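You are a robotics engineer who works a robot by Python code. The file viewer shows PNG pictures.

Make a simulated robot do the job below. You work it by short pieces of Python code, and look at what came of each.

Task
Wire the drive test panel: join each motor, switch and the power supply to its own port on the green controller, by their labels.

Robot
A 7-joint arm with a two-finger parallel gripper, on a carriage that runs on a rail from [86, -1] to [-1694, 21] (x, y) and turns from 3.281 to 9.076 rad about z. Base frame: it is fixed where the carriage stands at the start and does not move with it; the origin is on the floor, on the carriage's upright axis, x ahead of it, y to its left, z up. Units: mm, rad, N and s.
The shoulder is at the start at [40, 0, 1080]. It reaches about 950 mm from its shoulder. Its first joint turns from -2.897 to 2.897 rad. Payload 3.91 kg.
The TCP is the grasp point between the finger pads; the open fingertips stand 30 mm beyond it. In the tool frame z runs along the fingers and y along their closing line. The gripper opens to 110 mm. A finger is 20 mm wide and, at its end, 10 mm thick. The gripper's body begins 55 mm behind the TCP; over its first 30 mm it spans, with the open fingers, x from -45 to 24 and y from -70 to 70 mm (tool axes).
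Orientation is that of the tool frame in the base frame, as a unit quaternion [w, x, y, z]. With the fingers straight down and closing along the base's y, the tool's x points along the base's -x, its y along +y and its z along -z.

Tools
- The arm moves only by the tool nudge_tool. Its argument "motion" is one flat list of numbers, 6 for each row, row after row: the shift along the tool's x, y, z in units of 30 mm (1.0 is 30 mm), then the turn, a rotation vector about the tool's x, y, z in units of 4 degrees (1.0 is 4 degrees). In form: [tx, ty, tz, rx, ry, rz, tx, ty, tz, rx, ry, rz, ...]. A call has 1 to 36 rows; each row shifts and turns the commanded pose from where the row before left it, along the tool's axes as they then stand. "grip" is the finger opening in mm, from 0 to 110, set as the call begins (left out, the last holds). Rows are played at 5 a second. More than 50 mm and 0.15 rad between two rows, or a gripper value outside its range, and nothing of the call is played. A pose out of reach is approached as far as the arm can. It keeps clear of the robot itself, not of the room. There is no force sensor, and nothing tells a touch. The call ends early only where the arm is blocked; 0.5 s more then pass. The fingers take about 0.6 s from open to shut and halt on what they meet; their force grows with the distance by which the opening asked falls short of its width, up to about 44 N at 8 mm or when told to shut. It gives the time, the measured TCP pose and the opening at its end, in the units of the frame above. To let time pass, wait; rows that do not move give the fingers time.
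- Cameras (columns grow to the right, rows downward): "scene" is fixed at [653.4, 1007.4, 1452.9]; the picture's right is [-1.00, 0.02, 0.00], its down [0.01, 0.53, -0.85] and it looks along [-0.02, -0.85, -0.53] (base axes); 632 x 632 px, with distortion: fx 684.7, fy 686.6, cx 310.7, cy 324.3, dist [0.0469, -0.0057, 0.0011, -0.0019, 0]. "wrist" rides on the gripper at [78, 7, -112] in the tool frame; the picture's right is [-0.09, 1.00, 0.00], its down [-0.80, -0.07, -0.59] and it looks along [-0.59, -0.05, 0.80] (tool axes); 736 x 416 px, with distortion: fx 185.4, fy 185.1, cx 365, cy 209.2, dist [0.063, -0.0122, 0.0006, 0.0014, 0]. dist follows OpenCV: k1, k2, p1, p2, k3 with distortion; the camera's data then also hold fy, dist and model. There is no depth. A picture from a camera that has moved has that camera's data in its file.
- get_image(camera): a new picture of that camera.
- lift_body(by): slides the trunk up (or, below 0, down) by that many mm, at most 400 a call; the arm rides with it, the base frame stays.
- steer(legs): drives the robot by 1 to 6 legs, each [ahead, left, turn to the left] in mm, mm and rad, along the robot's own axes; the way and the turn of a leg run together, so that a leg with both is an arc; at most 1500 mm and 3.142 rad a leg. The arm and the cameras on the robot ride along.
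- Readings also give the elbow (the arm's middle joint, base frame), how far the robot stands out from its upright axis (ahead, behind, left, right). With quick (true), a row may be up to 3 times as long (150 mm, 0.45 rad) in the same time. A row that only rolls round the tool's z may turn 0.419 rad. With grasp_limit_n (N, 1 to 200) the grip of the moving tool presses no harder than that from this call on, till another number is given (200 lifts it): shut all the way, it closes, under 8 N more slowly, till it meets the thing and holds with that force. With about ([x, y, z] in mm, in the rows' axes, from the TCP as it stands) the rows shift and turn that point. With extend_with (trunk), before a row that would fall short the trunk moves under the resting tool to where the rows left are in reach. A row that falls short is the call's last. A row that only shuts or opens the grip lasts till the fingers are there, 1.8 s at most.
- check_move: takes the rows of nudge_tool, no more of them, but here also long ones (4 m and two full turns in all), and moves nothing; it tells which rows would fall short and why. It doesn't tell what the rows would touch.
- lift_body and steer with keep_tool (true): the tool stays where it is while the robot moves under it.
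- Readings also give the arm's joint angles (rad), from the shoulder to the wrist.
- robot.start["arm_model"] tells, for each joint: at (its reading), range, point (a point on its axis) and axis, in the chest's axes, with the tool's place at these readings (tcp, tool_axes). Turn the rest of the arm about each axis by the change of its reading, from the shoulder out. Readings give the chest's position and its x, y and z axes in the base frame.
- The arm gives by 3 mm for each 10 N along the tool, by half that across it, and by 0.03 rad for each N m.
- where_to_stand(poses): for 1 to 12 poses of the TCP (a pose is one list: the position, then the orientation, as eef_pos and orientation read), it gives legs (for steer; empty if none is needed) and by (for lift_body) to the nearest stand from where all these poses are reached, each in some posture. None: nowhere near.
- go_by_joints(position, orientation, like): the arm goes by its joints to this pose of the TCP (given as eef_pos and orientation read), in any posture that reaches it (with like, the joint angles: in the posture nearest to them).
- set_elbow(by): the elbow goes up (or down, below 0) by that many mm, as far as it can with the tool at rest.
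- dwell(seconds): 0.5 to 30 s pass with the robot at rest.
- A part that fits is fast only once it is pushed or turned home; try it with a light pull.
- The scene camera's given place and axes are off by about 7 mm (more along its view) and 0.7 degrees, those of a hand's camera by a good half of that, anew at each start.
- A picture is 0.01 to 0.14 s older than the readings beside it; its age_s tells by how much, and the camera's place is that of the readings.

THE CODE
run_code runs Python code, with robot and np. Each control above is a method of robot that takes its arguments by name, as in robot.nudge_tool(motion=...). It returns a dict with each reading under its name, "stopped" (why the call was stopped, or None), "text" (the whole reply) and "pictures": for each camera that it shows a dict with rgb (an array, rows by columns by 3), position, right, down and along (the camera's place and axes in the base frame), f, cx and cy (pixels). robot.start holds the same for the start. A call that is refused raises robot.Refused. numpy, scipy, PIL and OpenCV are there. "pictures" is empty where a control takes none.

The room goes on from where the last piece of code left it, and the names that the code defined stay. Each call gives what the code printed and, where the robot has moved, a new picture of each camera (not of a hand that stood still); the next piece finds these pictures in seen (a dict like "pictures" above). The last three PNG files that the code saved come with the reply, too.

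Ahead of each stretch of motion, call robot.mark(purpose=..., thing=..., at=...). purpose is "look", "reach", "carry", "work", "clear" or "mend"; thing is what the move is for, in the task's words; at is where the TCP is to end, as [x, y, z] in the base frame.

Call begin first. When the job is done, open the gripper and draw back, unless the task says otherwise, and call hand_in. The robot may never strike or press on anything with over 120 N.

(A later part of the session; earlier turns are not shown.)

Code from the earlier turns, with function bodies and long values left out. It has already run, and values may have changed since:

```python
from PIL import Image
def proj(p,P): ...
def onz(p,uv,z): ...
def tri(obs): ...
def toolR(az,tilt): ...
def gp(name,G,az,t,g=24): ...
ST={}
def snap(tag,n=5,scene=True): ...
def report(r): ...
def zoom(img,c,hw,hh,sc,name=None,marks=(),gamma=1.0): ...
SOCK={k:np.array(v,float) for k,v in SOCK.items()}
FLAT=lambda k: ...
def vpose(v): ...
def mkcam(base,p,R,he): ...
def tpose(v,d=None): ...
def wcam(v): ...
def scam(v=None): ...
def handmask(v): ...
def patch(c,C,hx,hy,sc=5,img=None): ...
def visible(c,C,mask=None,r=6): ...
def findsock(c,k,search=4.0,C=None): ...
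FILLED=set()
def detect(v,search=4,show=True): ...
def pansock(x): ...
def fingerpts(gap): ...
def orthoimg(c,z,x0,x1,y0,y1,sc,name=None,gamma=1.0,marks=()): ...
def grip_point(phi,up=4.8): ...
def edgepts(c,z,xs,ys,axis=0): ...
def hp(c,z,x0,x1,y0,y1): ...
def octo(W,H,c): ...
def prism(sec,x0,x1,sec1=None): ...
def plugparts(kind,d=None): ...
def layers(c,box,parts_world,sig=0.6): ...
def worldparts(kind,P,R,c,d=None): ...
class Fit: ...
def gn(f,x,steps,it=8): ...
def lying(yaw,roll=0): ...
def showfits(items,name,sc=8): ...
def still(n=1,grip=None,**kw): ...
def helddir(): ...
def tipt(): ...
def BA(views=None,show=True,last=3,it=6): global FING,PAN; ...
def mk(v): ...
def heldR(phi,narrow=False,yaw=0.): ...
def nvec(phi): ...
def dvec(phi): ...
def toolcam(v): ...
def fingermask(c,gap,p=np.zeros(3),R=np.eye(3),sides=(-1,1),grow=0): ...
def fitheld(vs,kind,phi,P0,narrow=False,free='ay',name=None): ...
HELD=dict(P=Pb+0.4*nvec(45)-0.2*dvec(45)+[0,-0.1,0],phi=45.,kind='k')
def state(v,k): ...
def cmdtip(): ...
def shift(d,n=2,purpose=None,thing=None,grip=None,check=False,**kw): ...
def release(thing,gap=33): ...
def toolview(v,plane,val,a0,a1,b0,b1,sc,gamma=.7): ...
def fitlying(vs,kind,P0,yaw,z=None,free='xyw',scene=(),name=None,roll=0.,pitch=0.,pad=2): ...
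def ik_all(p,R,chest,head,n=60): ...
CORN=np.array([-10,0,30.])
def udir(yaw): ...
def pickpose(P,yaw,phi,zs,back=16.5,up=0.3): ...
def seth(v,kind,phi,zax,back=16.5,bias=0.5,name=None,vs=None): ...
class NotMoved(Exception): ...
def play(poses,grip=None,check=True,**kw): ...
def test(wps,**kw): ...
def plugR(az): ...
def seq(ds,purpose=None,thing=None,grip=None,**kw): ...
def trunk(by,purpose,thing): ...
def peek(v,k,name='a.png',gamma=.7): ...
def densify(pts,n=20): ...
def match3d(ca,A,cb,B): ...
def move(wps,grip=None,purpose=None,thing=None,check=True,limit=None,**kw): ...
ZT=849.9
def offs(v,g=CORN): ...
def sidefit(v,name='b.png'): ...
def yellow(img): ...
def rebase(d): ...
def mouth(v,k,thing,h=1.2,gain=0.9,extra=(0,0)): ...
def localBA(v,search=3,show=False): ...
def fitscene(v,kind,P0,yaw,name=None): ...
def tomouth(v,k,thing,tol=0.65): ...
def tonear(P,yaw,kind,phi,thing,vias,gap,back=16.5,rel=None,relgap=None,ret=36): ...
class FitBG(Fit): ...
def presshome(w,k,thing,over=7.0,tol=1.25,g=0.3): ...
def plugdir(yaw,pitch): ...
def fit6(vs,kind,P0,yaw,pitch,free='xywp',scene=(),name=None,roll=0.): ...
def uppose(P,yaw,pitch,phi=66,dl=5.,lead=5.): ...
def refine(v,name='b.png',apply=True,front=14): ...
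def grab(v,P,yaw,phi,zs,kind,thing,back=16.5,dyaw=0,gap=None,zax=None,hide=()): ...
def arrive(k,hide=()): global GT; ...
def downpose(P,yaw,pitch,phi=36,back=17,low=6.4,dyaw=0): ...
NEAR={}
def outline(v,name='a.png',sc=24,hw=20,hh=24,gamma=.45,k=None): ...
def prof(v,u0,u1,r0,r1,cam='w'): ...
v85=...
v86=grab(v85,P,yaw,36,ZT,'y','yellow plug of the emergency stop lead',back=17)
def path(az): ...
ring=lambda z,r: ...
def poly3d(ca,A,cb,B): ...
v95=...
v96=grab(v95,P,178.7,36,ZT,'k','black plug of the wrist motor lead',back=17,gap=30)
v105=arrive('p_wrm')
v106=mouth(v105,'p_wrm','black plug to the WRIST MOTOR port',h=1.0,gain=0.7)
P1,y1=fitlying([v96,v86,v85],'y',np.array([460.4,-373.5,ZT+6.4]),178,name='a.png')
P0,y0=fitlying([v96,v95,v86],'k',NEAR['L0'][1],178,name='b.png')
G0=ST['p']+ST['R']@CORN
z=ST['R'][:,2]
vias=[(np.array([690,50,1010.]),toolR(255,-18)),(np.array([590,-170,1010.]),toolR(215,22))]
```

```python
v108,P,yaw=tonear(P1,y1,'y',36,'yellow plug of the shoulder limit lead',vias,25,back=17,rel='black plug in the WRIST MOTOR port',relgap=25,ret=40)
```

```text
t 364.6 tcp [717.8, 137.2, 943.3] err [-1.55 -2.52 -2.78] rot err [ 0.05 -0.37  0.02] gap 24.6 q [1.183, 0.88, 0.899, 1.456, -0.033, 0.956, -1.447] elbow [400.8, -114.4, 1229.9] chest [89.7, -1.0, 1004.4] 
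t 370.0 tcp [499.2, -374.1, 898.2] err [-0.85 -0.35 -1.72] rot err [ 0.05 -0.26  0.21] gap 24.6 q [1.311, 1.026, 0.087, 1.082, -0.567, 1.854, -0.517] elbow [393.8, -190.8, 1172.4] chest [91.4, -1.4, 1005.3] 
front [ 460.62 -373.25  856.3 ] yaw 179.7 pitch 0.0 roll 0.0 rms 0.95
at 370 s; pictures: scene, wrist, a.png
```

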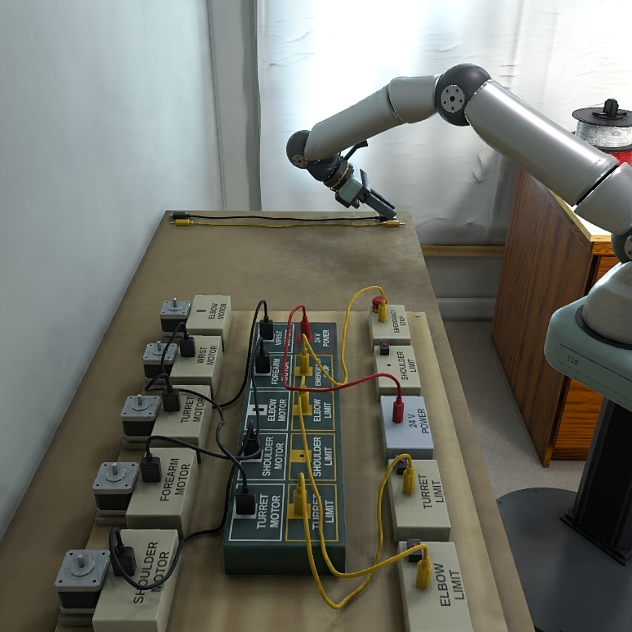

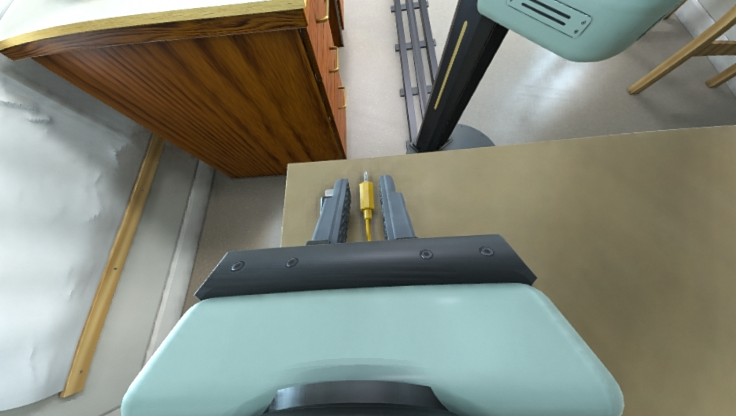

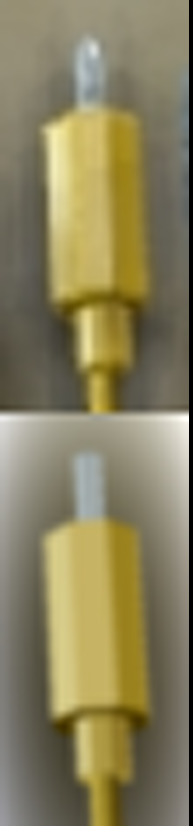

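```python
v109=grab(v108,P,yaw,36,ZT,'y','yellow plug of the shoulder limit lead',back=17,gap=21)
GT=tipt(); T0=cmdtip(); S=SOCK['d_shl']; RP=plugR(180); print(T0,HELD); o=np.array([1.0,0.7,1.5])
wps=[(T0+[6,0,65],toolR(180,50),24),((520,-372,1000),toolR(180,18)),((592,-366,1115),toolR(182,-15)),((640,-320,1198),toolR(186,-34)),((660,-105,1140),toolR(188,-36)),((618,90,1080),toolR(184,-36)),(S+[10,-14,100],toolR(181,-36)),(S+o+[0,0,38],RP),(S+o+[0,0,7],RP,12)]
print(test(wps,v=44,w=0.135))
assert abs(HELD['P'][2]-38.8)<2.5
move(wps,v=44,w=0.135,purpose='carry',thing='yellow plug to the SHOULDER LIMIT switch')
v110=arrive('d_shl')
```

```text
t 371.3 tcp [495.8, -375.3, 875.9] err [-0.82 -1.9  -0.64] rot err [ 0.1  -0.26  0.01] gap 20.3 q [1.328, 1.054, 0.113, 1.098, -0.583, 1.822, -0.487] elbow [391.2, -196.7, 1160.1] chest [91.2, -1.4, 1006.6] 
t 371.9 tcp [495.7, -375.3, 876.0] err [-0.92 -1.9  -0.54] rot err [ 0.1  -0.26  0.01] gap 11.7 q [1.328, 1.054, 0.112, 1.098, -0.583, 1.822, -0.487] elbow [391.2, -196.7, 1160.1] chest [91.2, -1.4, 1006.6] 
corner z 850.6 delta 6.02 phi 36.2 front [ 4.68 -0.1  39.89] ahead of corner 16.6 2.06
[ 448.44 -373.23  857.39] {'P': array([ 4.97, -0.09, 39.49]), 'phi': np.float64(36.16944932046536), 'kind': 'y', 'narrow': False}
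every row is in reach
t 378.9 tcp [523.1, 206.0, 943.7] err [-1.93 -1.34 -3.26] rot err [-0.04 -0.3   0.11] gap 11.7 q [2.08, -0.358, 1.894, 2.365, 0.166, 0.101, 0.403] elbow [141.9, 170.5, 1357.1] chest [89.2, -0.4, 1005.5] 
  view near_d_shl 3 corr [ 0.11 -0.13  0.47] [ 0.02 -0.08  0.07] outliers []
refine h 1.27 delta 7.76 front [ 5.06 -0.23 37.45] cost [53. 47. 42. 29. 21. 13.  7.  3.  0.  0.  2.  5. 10.]
near_d_shl tip-socket [-0.88 -0.43  8.02] lean deg [ 0.33 -0.08] closing line az 90.22 cmd-vision [0.6  0.98 2.08]
at 379 s; pictures: scene, wrist, c.png, b.png, a.png
```

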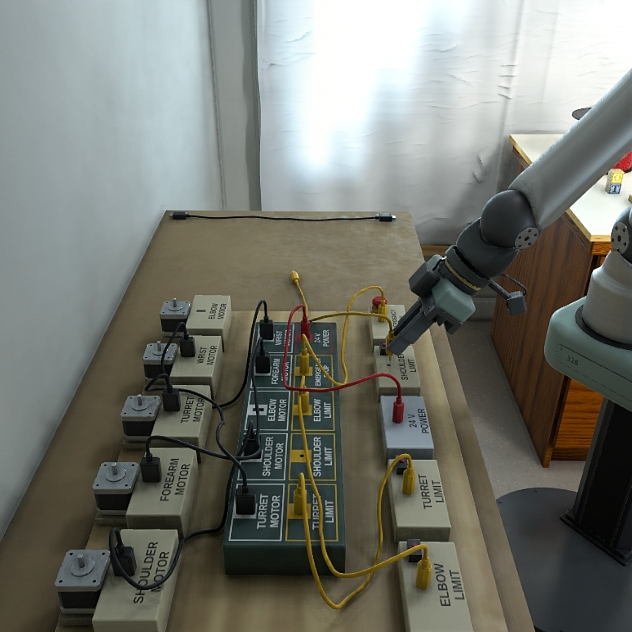

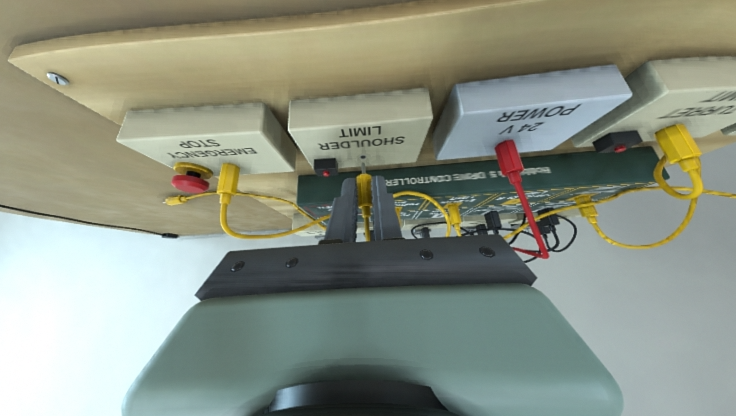

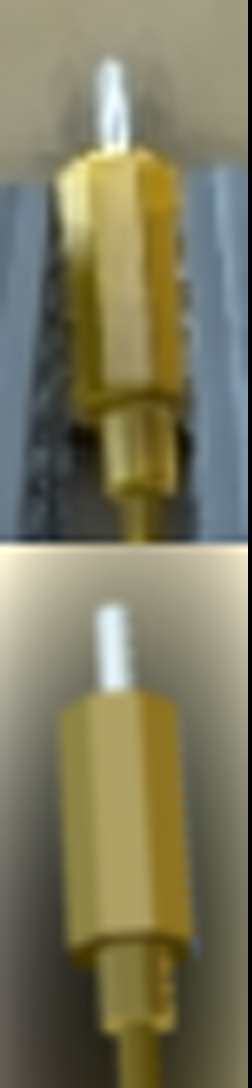

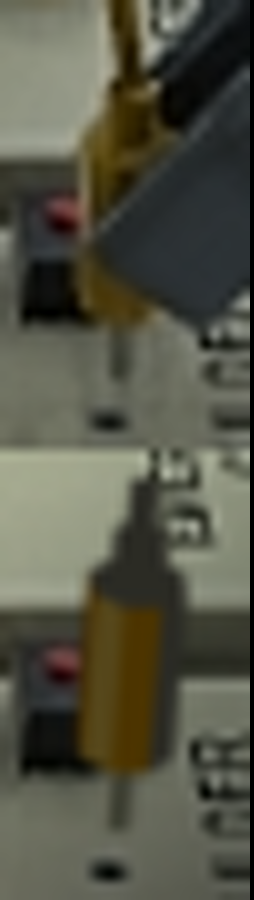

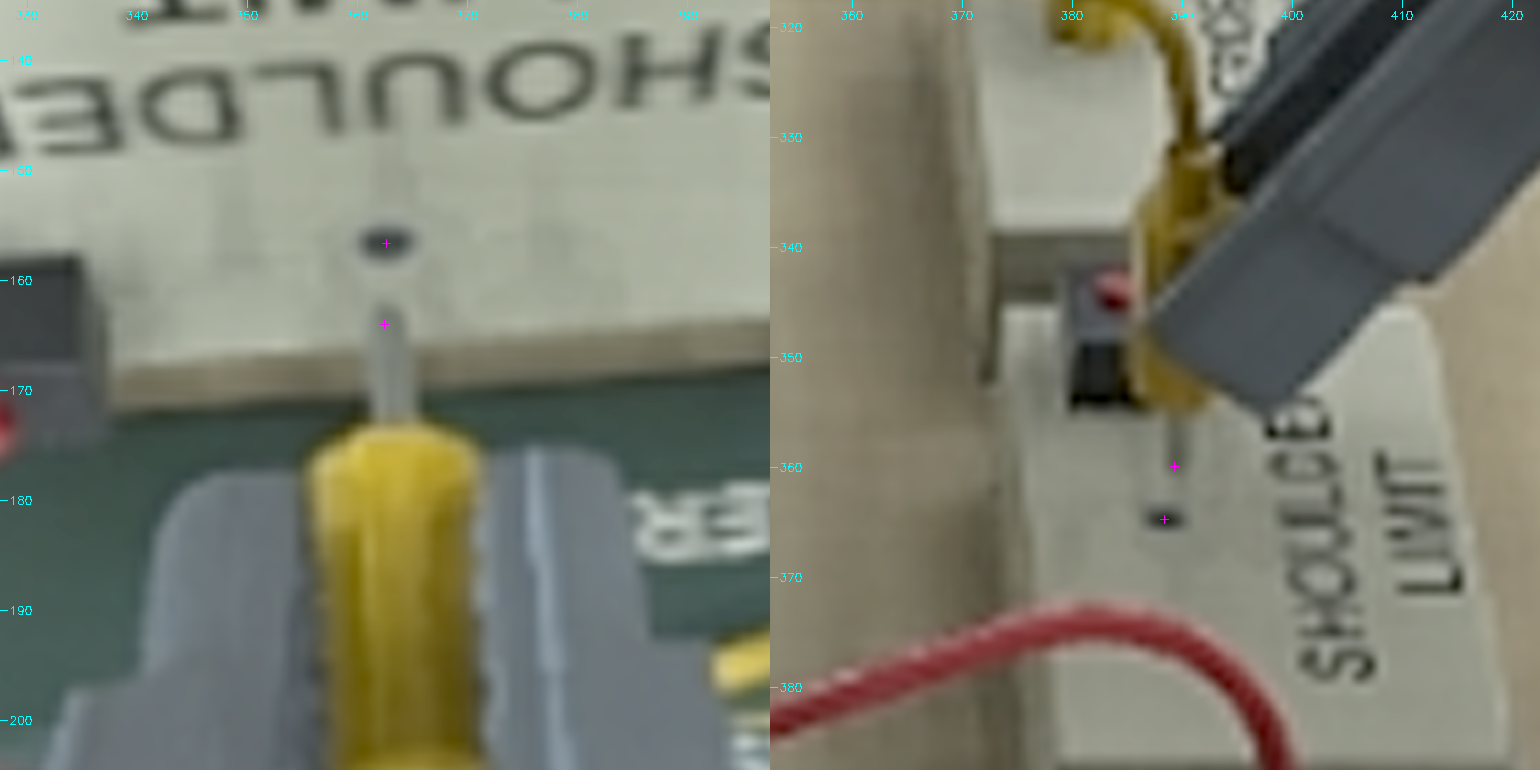

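```python
HELD['phi']=37.6; HELD['P'][1]=0.05; GT=tipt()
e=state(v110,'d_shl'); RP=plugR(180)
T=cmdtip()+np.array([-e[0]*0.9,-e[1]*0.5,-(e[2]-1.8)])
move([(T,RP)],v=3,w=0.02,purpose='carry',thing='yellow plug to the SHOULDER LIMIT switch')
FILLED.add('d_shl'); v111=snap('mouth_d_shl'); localBA(v111); state(v111,'d_shl'); peek(v111,'d_shl')
```

```text
near_d_shl tip-socket [-1.21 -0.15  8.02] lean deg [-1.1  -0.08] closing line az 90.22 cmd-vision [0.6  0.98 2.08]
t 380.4 tcp [524.3, 207.1, 938.5] err [-0.67 -0.32 -1.78] rot err [0.03 0.04 0.25] gap 11.7 q [2.105, -0.374, 1.925, 2.382, 0.175, 0.052, 0.407] elbow [144.2, 175.8, 1353.6] chest [89.2, -0.4, 1005.5] 
mouth_d_shl tip-socket [-0.59  0.02  1.56] lean deg [-0.05 -0.06] closing line az 90.20 cmd-vision [1.07 0.89 2.33]
at 380 s; pictures: scene, wrist, a.png
```

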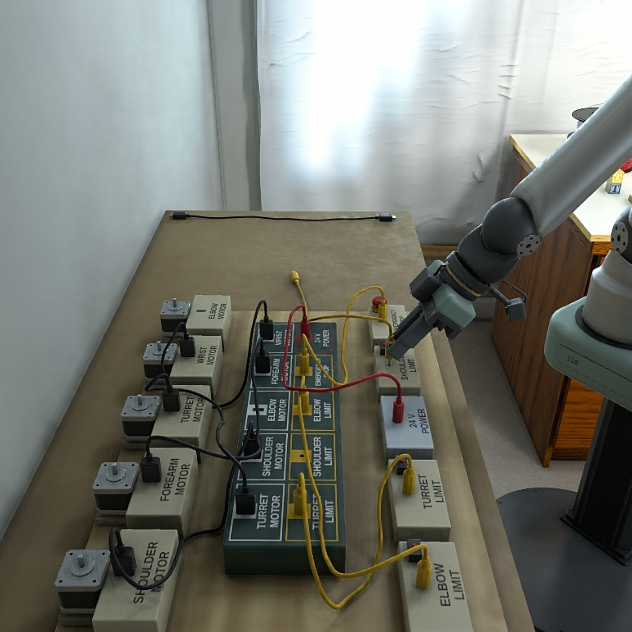

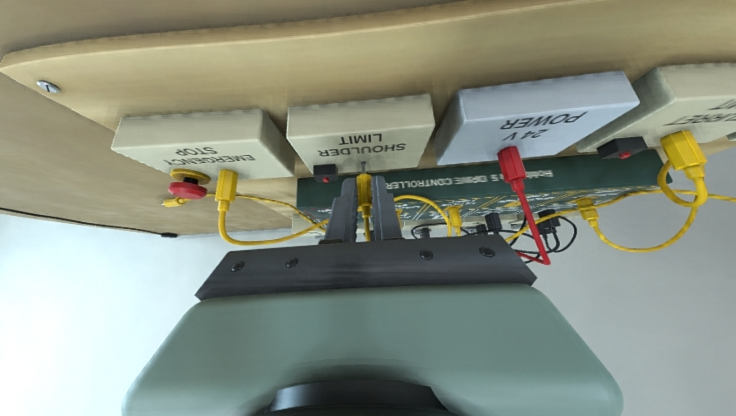

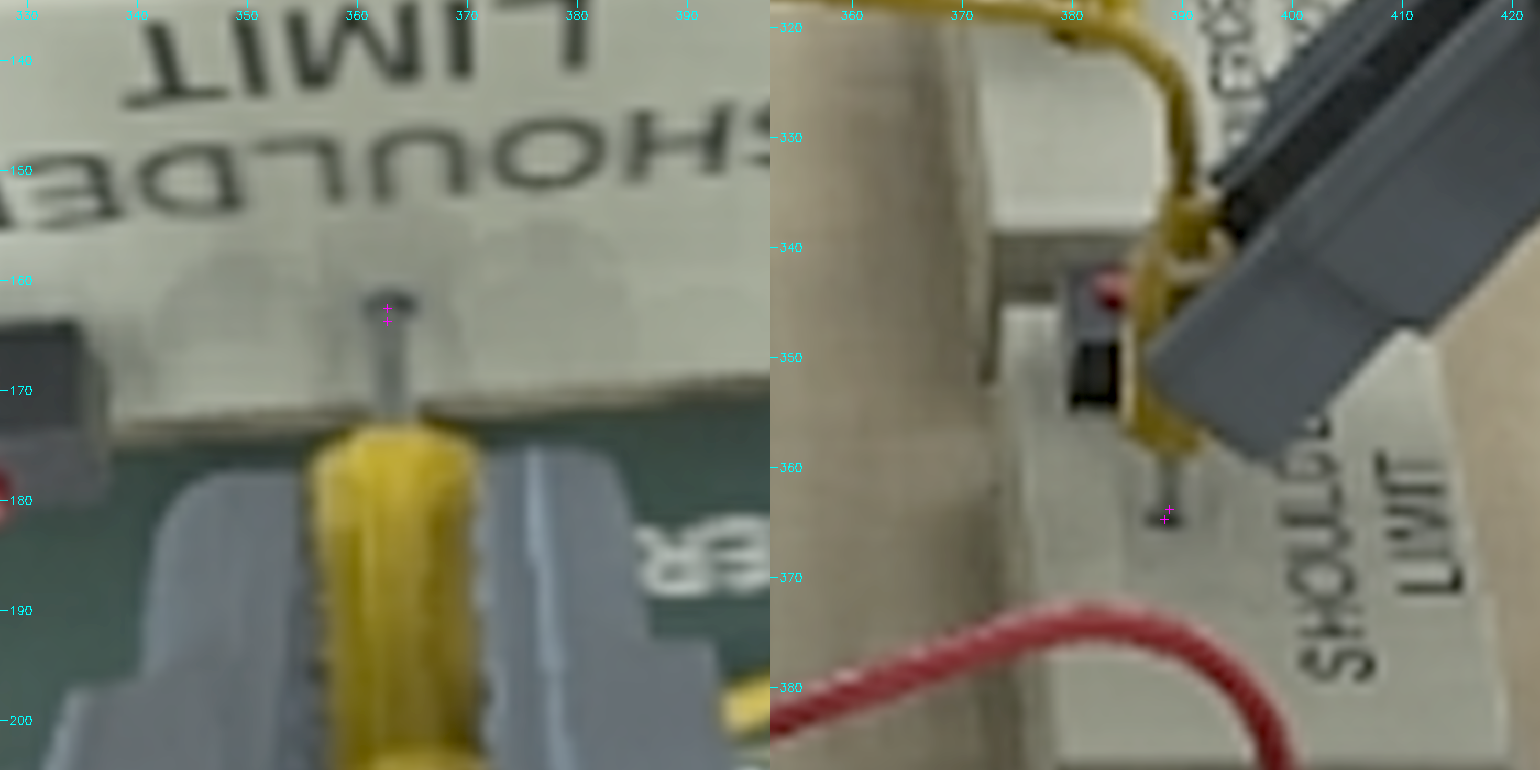

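```python
v112=presshome(v111,'d_shl','the yellow plug in the SHOULDER LIMIT switch',over=7.5,g=0.4)
S=SOCK['d_shl']; print('edge if flush',proj(wcam(v112),[S+[-6.3,0,0]]).round(2)); prof(v112,362,364,168,178)
print(proj(scam(v112),[S+[0,6.3,0],S+[0,6.3,1]])); prof(v112,387,388,363,371,'s')
Pf=onz(scam(v112),(293.5,273),ZT+6.4)[0]; print(Pf)
print(fit6([v110,v111],'y',Pf,275,2,free='xywp',scene=[v112],name='b.png')[:3])
```

```text
t 381.4 tcp [524.0, 205.7, 931.4] err [-1.2  -1.71 -1.32] rot err [-0.07 -0.1   0.22] gap 11.7 q [2.143, -0.38, 1.969, 2.388, 0.18, 0.028, 0.408] elbow [148.4, 176.9, 1355.1] chest [89.1, -0.4, 1005.6] 
half_d_shl tip-socket [-0.62 -0.28 -5.17] lean deg [ 0.05 -0.08] closing line az 90.33 cmd-vision [1.34 1.19 1.5 ]
t 383.7 tcp [524.7, 206.2, 924.5] err [-0.5  -1.21 -2.42] rot err [-0.07  0.04  0.22] gap 11.7 q [2.182, -0.389, 2.012, 2.391, 0.185, 0.01, 0.408] elbow [150.8, 182.3, 1349.3] chest [89.1, -0.4, 1005.2] 
pull_d_shl tip-socket [  0.36   0.27 -12.39] lean deg [-0.02 -0.07] closing line az 90.33 cmd-vision [0.36 0.64 2.92]
depth 12.39 (home 13.0), shift in grip 0.49, pull 0.6 mm
edge if flush [[362.55 172.91]]
168 [58.0, 60.0, 50.0] | 169 [80.0, 83.0, 71.0] | 170 [76.0, 78.0, 65.0] | 171 [71.0, 74.0, 60.0] | 172 [70.0, 70.0, 51.0] | 173 [79.0, 73.0, 38.0] | 174 [123.0, 109.0, 52.0] | 175 [110.0, 93.0, 19.0] | 176 [115.0, 96.0, 17.0] | 177 [116.0, 98.0, 18.0] | 
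[[388.83 367.27]
 [388.87 366.7 ]]
363 [44.0, 38.0, 18.0] | 364 [44.0, 36.0, 9.0] | 365 [44.0, 34.0, 4.0] | 366 [40.0, 32.0, 4.0] | 367 [48.0, 42.0, 22.0] | 368 [70.0, 68.0, 52.0] | 369 [74.0, 74.0, 61.0] | 370 [76.0, 76.0, 64.0] | 
[ 685.28 -141.65  856.3 ]
front [ 684.91 -136.4   856.3 ] yaw 280.2 pitch 1.0 roll 0.0 rms 0.92
(array([ 684.91, -136.4 ,  856.3 ]), np.float64(280.15581269890555), np.float64(1.031111909553538))
at 384 s; pictures: scene, wrist, a.png, b.png
```

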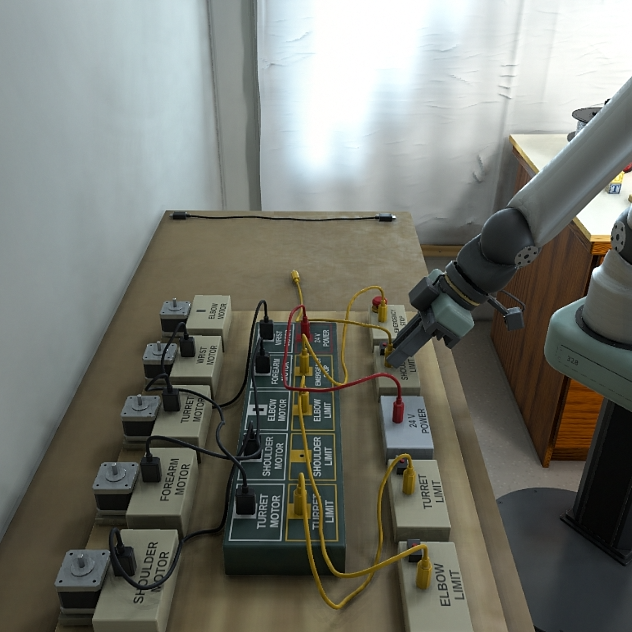

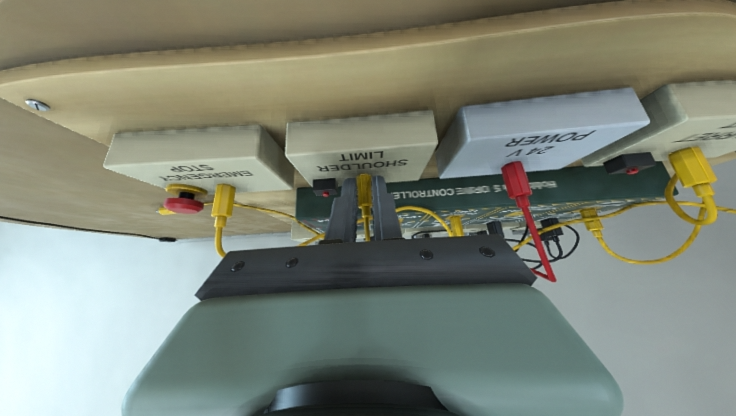

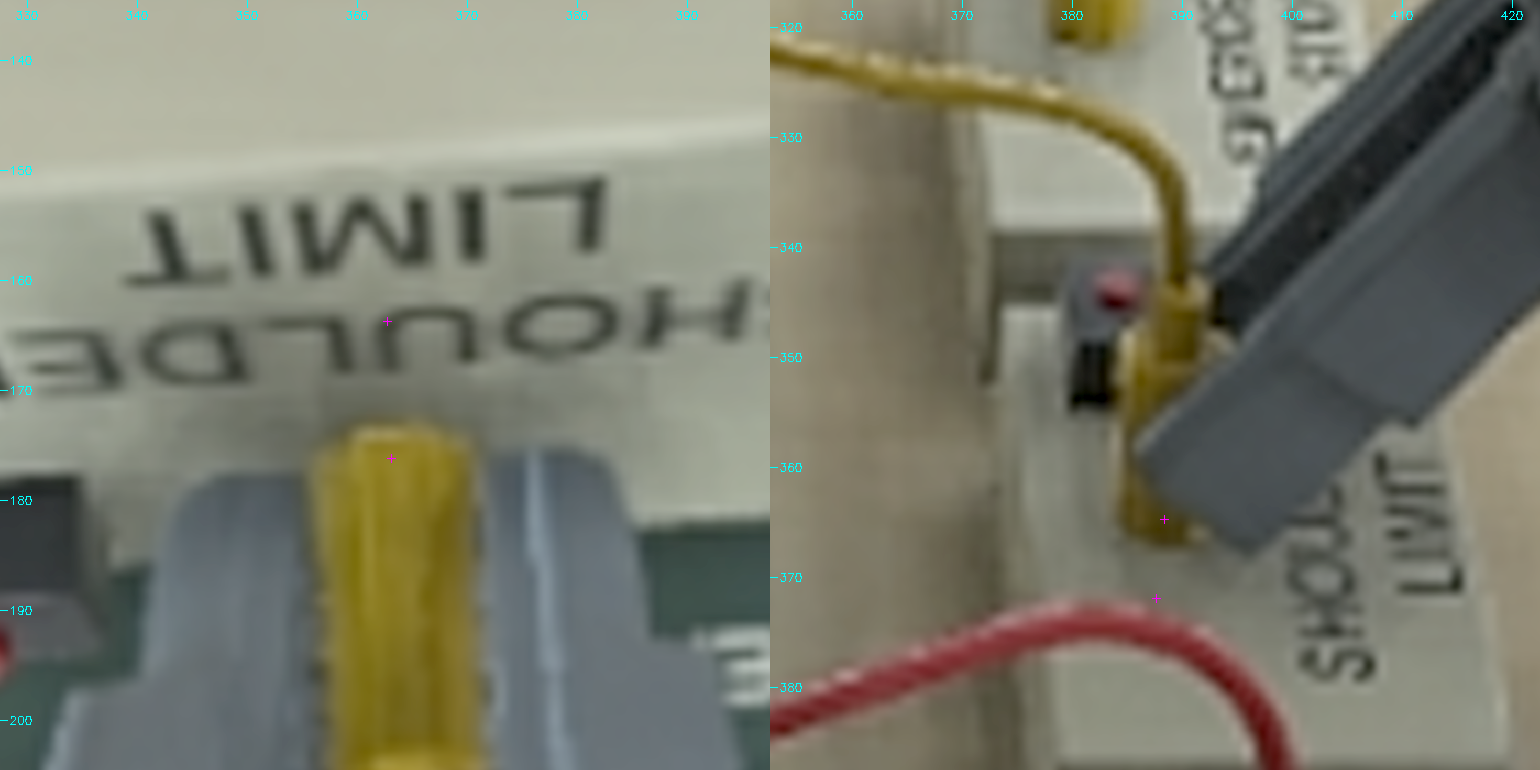

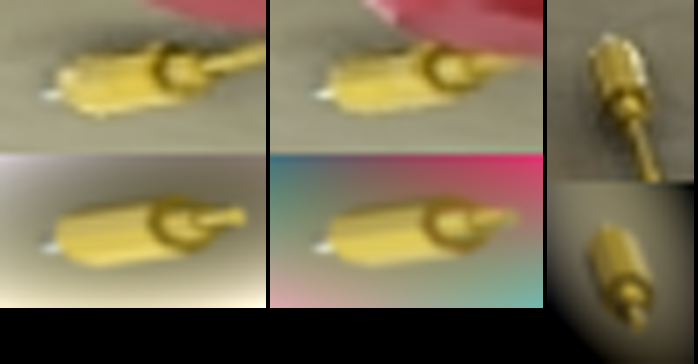

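```python
vias=[(np.array([512,175,1012.]),toolR(184,-32)),(np.array([565,45,1055.]),toolR(212,-10)),(np.array([652,-65,1005.]),toolR(255,27))]
v113,P,yaw=tonear(np.array([685.2,-139.5,ZT+6.4]),280,'y',36,'free yellow plug of the shoulder limit lead',vias,22,back=17,rel='yellow plug in the SHOULDER LIMIT switch',relgap=22,ret=36)
zoom(v113['s'],(330,370),80,90,7,'b.png',gamma=.7)
```

```text
t 384.3 tcp [525.1, 206.3, 924.6] err [-0.1  -1.11 -2.32] rot err [-0.03 -0.21 -0.25] gap 21.6 q [2.176, -0.398, 2.007, 2.391, 0.192, 0.005, 0.415] elbow [154.1, 183.8, 1353.4] chest [89.2, -0.5, 1005.5] 
t 390.4 tcp [677.3, -102.5, 898.0] err [-1.23 -0.81 -1.92] rot err [ 0.15 -0.05  0.23] gap 21.6 q [0.846, 0.724, 0.38, 1.77, -1.386, 1.223, -0.757] elbow [395.7, -23.8, 1265.9] chest [89.2, -0.4, 1005.5] 
front [ 684.78 -140.5   856.3 ] yaw 279.4 pitch 0.0 roll 0.0 rms 1.04
at 390 s; pictures: scene, wrist, a.png, b.png
```

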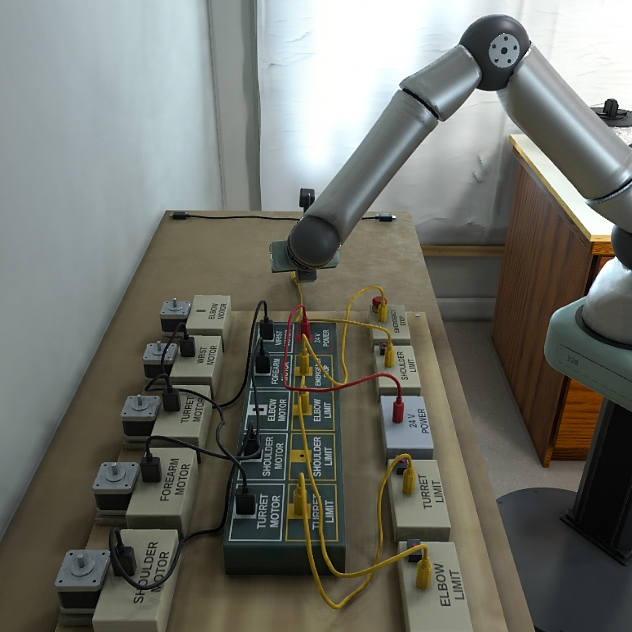

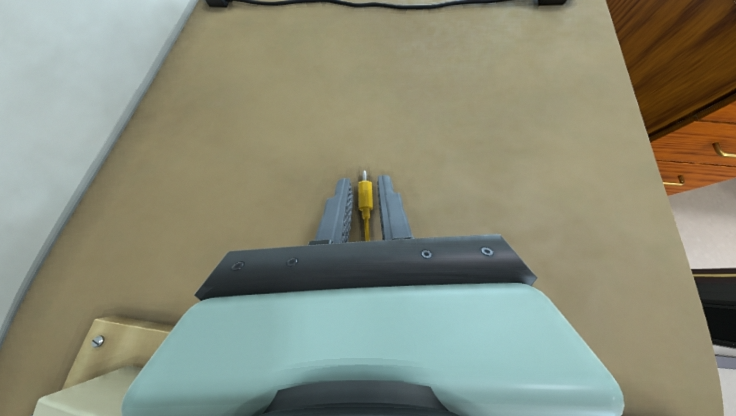

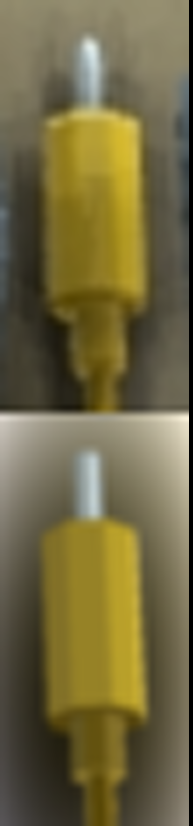

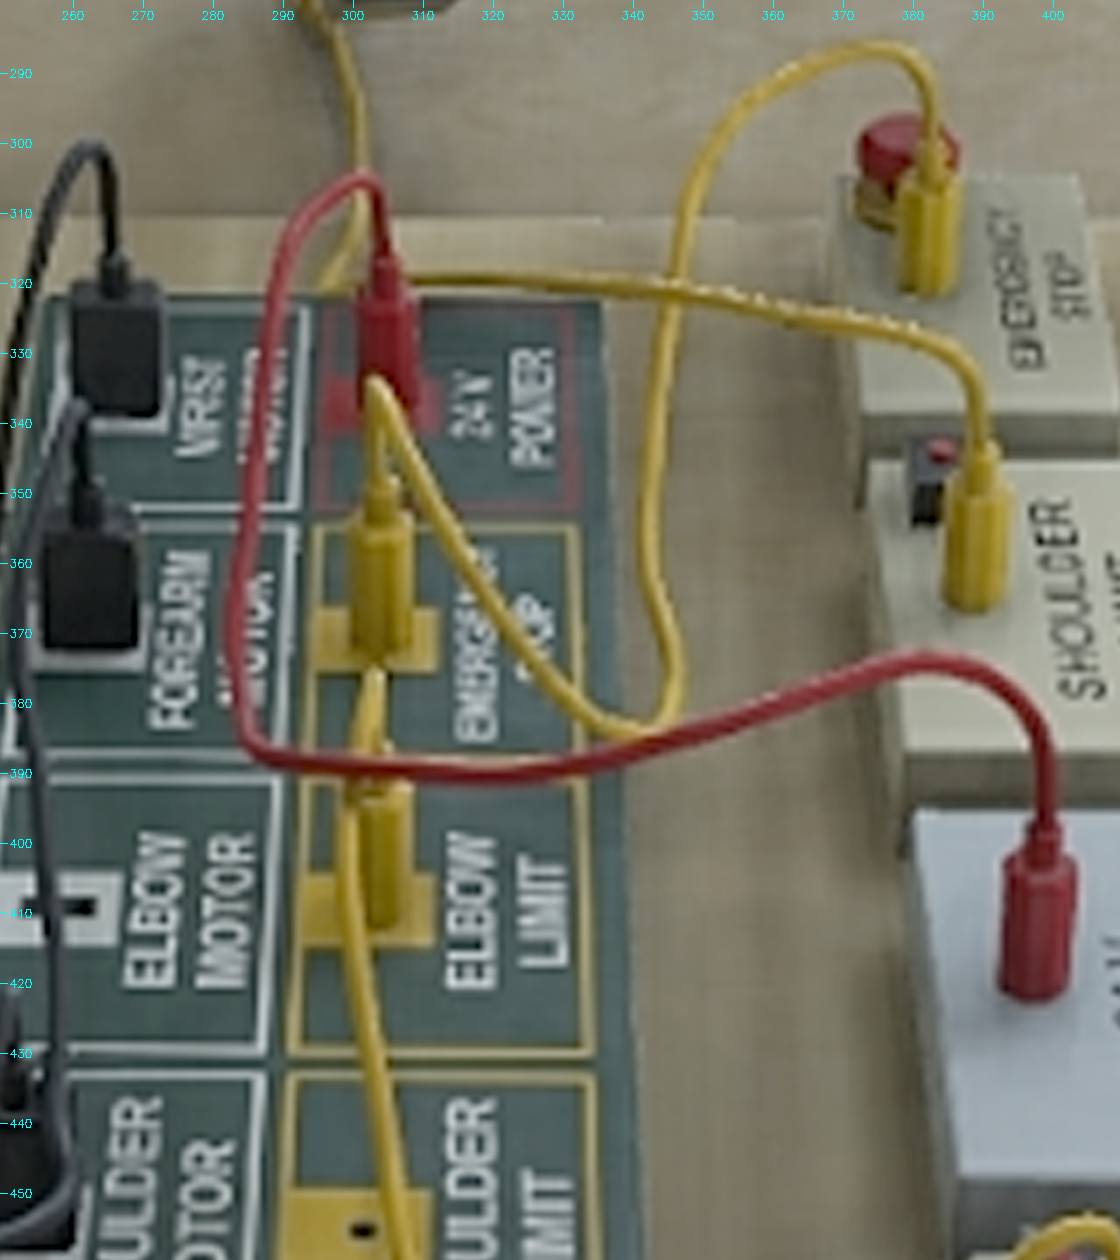

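```python
v114=grab(v113,P,yaw,36,ZT,'y','free yellow plug of the shoulder limit lead',back=17)
GT=tipt(); T0=cmdtip(); S=SOCK['p_shl']; RP=plugR(180); print(T0,HELD); o=np.array([1.0,0.7,2.0])
wps=[(T0+[-2,8,60],toolR(278,50),24),((662,-55,1010),toolR(261,16)),((622,115,1130),toolR(227,-20)),((610,295,1130),toolR(195,-35)),((626,402,1025),toolR(182,-36)),(S+o+[-31,0,42],RP,24),(S+o+[-28,0,9],RP,14),(S+o+[0,0,6],RP,10)]
print(test(wps,v=44,w=0.14))
assert abs(HELD['P'][2]-38.8)<2.5
move(wps,v=44,w=0.14,purpose='carry',thing='yellow plug to the SHOULDER LIMIT port')
v115=arrive('p_shl')
```

```text
t 391.8 tcp [680.3, -106.7, 875.7] err [ 0.5  -1.15 -0.95] rot err [ 0.07  0.   -0.27] gap 21.6 q [0.836, 0.773, 0.356, 1.752, -1.4, 1.215, -0.721] elbow [408.4, -21.7, 1251.7] chest [89.1, -0.4, 1005.6] 
t 392.3 tcp [679.8, -106.3, 875.7] err [-0.   -0.75 -0.95] rot err [-0.   -0.   -0.45] gap 12.0 q [0.833, 0.775, 0.356, 1.752, -1.398, 1.218, -0.719] elbow [408.6, -19.3, 1250.7] chest [88.9, -0.3, 1005.5] 
corner z 849.6 delta 6.98 phi 36.0 front [ 4.88  0.1  38.62] ahead of corner 15.7 2.05
[ 687.41 -152.31  857.78] {'P': array([ 4.77,  0.11, 38.66]), 'phi': np.float64(35.96517517316338), 'kind': 'y', 'narrow': False}
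every row is in reach
t 399.2 tcp [647.1, 411.2, 958.7] err [-1.13 -0.36 -3.  ] rot err [-0.29  0.07 -0.22] gap 11.9 q [0.234, 0.653, 0.527, 1.585, -1.138, 0.817, 1.524] elbow [349.6, 139.8, 1285.1] chest [89.1, -0.4, 1005.6] 
  view near_p_shl 2 corr [ 1.67 -0.18 -1.02] [0.13 0.06 0.05] outliers ['p_elm']
refine h 3.00 delta 9.87 front [ 5.88  0.71 35.07] cost [7. 5. 5. 6. 5. 6. 4. 3. 3. 1. 1. 1. 0.]
near_p_shl tip-socket [-1.16  0.59  6.18] lean deg [-0.13 -0.01] closing line az 89.97 cmd-vision [-0.83  0.7   4.07]
at 399 s; pictures: scene, wrist, c.png, b.png, a.png
```

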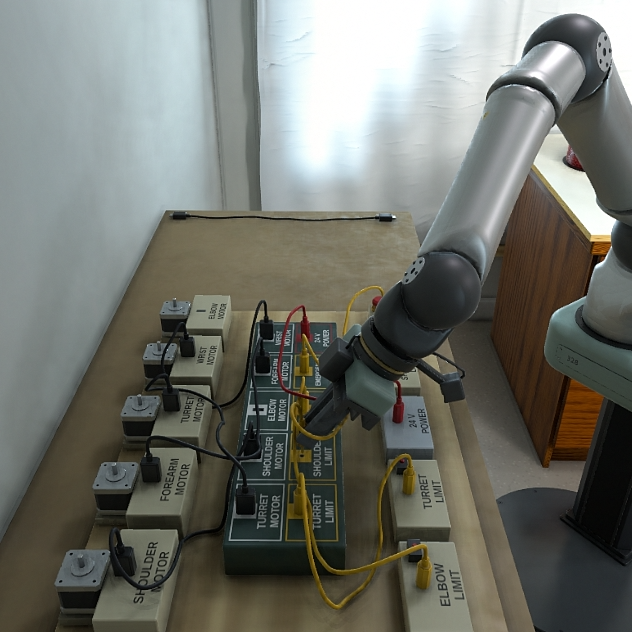

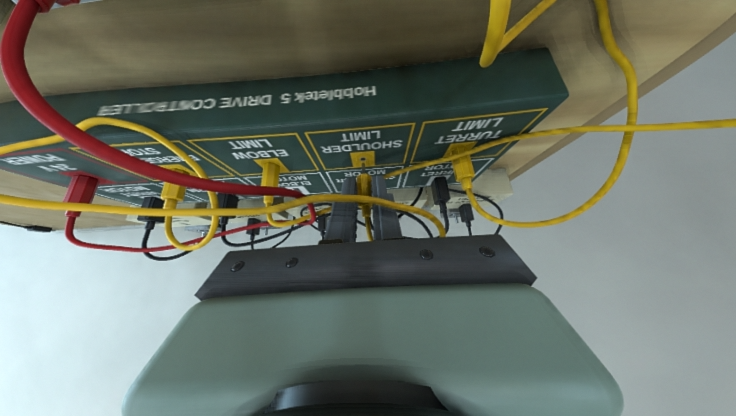

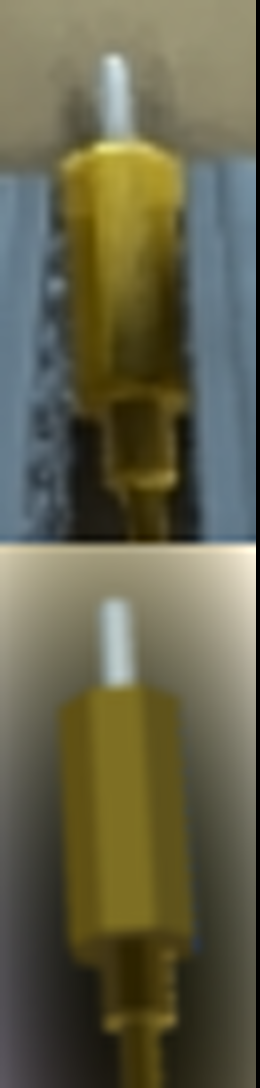

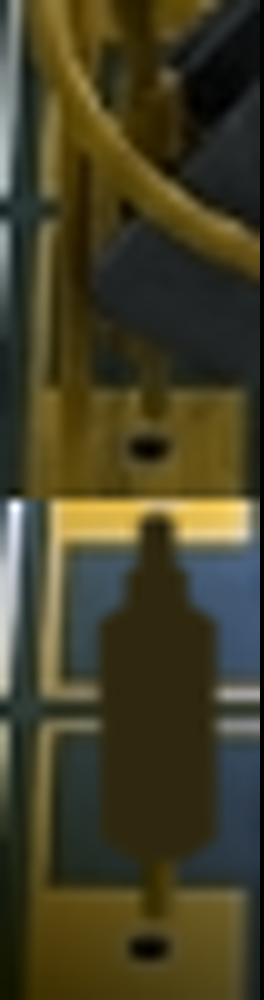

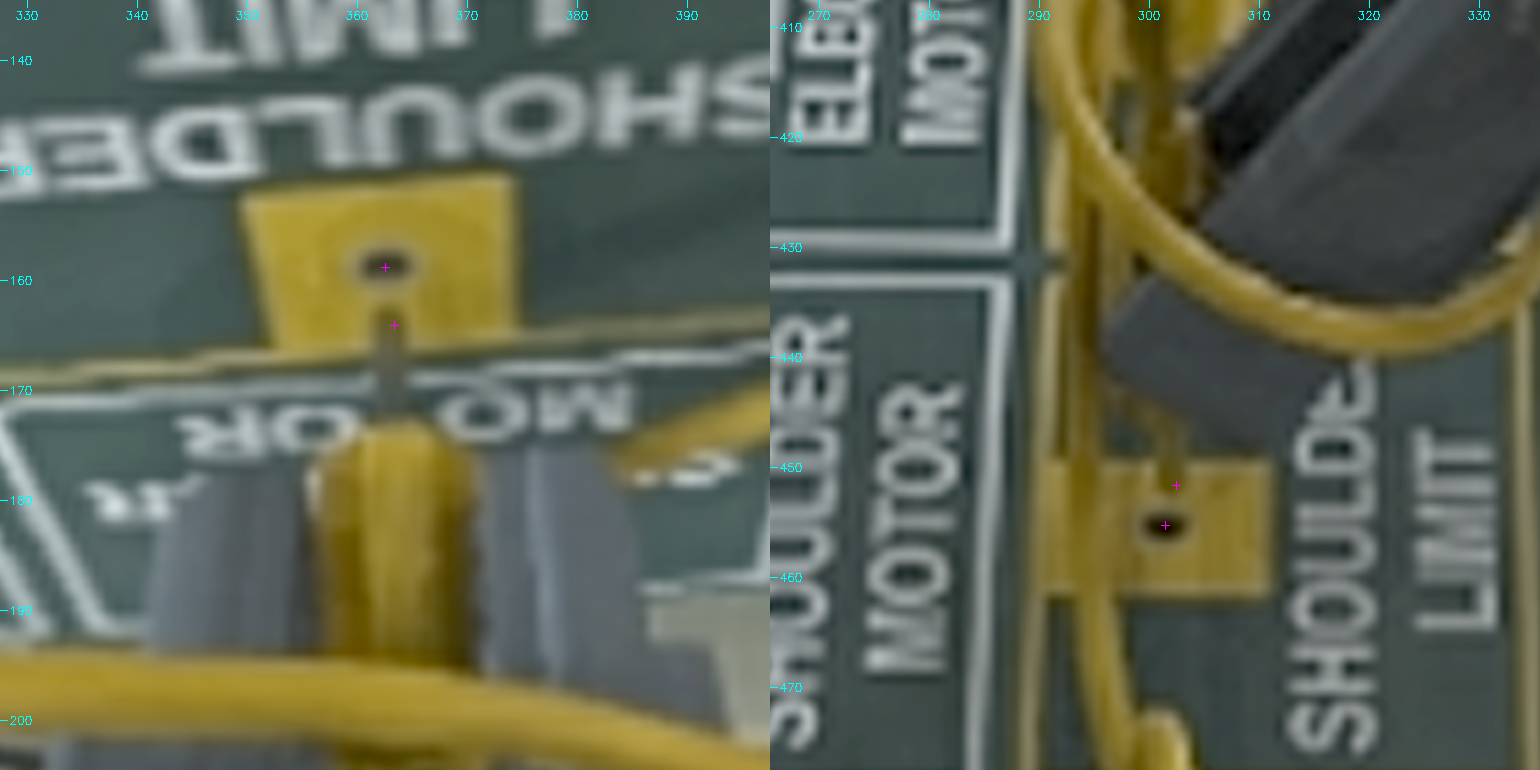

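```python
FILLED.add('p_elm'); localBA(v115,4)
cw=wcam(v115); cs=scam(v115); p,R=tpose(v115)
HELD['P']=np.array([4.77,0.1,38.66])
Xt,e1=tri([(cw,(362.9,162.7)),(cs,(301.9,451.8))]); tt=R.T@(Xt-p); print(Xt-SOCK['p_shl'],e1,tt,tipt())
Xb,e2=tri([(cw,(366.3,213.5)),(cs,(301.3,418.5))]); tb=R.T@(Xb-p); d=tt-tb; print(tb,np.linalg.norm(d),np.degrees(np.arctan2(d[0],d[2])))
A=zoom(v115['s'],(302,435),24,28,18,None,gamma=.55); B=zoom(v115['w']['rgb'],(364,187),24,28,18,None,gamma=.7)
Image.fromarray(np.hstack([A,B])).save('a.png')
```

```text
view near_p_shl 1 corr [ 0.03 -0.03  0.05] [-0. -0. -0.] outliers []
[-0.65 -0.08  4.86] [0.3517156114035897, 0.35171561140341284] [13.4  -0.01 49.03] [12.58  0.1  49.42]
[-15.25  -0.07  10.13] 48.305332927128134 36.373102828836316
at 399 s; pictures: a.png
```

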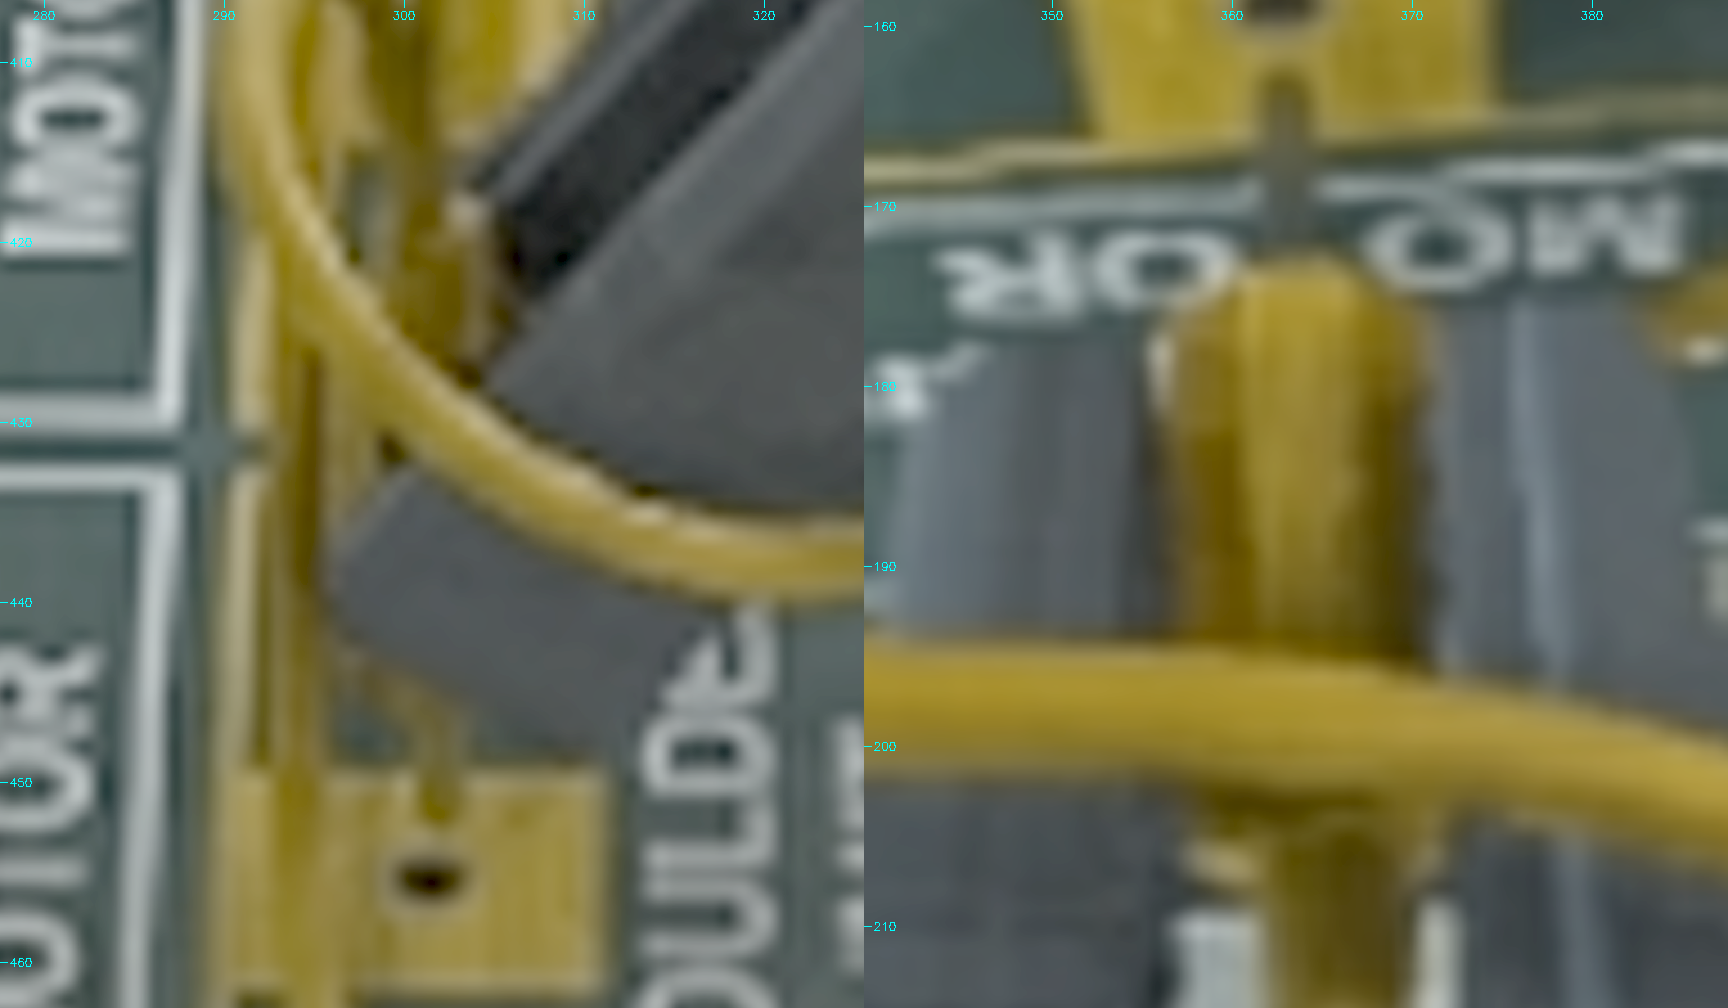

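```python
HELD['P']=np.array([13.3,0.0,48.9])-13.3*dvec(HELD['phi']); GT=tipt(); state(v115,'p_shl')
v116=presshome(v115,'p_shl','the yellow plug in the SHOULDER LIMIT port',over=8,g=0.4)
S=SOCK['p_shl']; print('edge if flush',proj(wcam(v116),[S+[-6.3,0,0]]).round(2)); prof(v116,362,364,168,178)
print(proj(scam(v116),[S+[0,6.3,0],S+[0,6.3,1]])); prof(v116,300,302,454,463,'s')
```

```text
near_p_shl tip-socket [-0.65 -0.08  5.02] lean deg [-0.07 -0.14] closing line az 89.92 cmd-vision [0.76 0.67 2.98]
t 400.5 tcp [647.2, 410.4, 950.9] err [-1.29 -1.19  0.21] rot err [ 0.18 -0.14  0.18] gap 11.9 q [0.229, 0.658, 0.513, 1.597, -1.157, 0.796, 1.55] elbow [351.4, 141.7, 1285.9] chest [89.0, -0.4, 1005.6] 
half_p_shl tip-socket [-0.38 -0.52 -2.96] lean deg [0.2  0.11] closing line az 90.14 cmd-vision [ 0.75  1.14 -0.06]
t 403.0 tcp [648.8, 411.4, 941.0] err [ 0.31 -0.19 -3.89] rot err [0.11 0.07 0.4 ] gap 11.9 q [0.234, 0.675, 0.522, 1.602, -1.18, 0.794, 1.569] elbow [356.9, 145.5, 1282.0] chest [88.9, 0.0, 1005.6] 
pull_p_shl tip-socket [  0.24   0.79 -13.05] lean deg [-0.1   0.09] closing line az 90.27 cmd-vision [ 0.13 -0.17  4.23]
depth 13.05 (home 13.0), shift in grip 2.61, pull 1.3 mm
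edge if flush [[361.91 172.7 ]]
168 [61.0, 66.0, 60.0] | 169 [30.0, 30.0, 13.0] | 170 [57.0, 51.0, 15.0] | 171 [88.0, 76.0, 23.0] | 172 [89.0, 75.0, 13.0] | 173 [85.0, 70.0, 9.0] | 174 [76.0, 61.0, 1.0] | 175 [84.0, 69.0, 7.0] | 176 [89.0, 73.0, 11.0] | 177 [89.0, 73.0, 13.0] | 
[[301.43 459.09]
 [301.42 458.44]]
454 [28.0, 31.0, 30.0] | 455 [29.0, 31.0, 30.0] | 456 [31.0, 32.0, 27.0] | 457 [33.0, 30.0, 18.0] | 458 [33.0, 26.0, 4.0] | 459 [50.0, 39.0, 4.0] | 460 [69.0, 56.0, 13.0] | 461 [75.0, 65.0, 27.0] | 462 [31.0, 28.0, 5.0] |
at 403 s; pictures: scene, wrist, a.png
```

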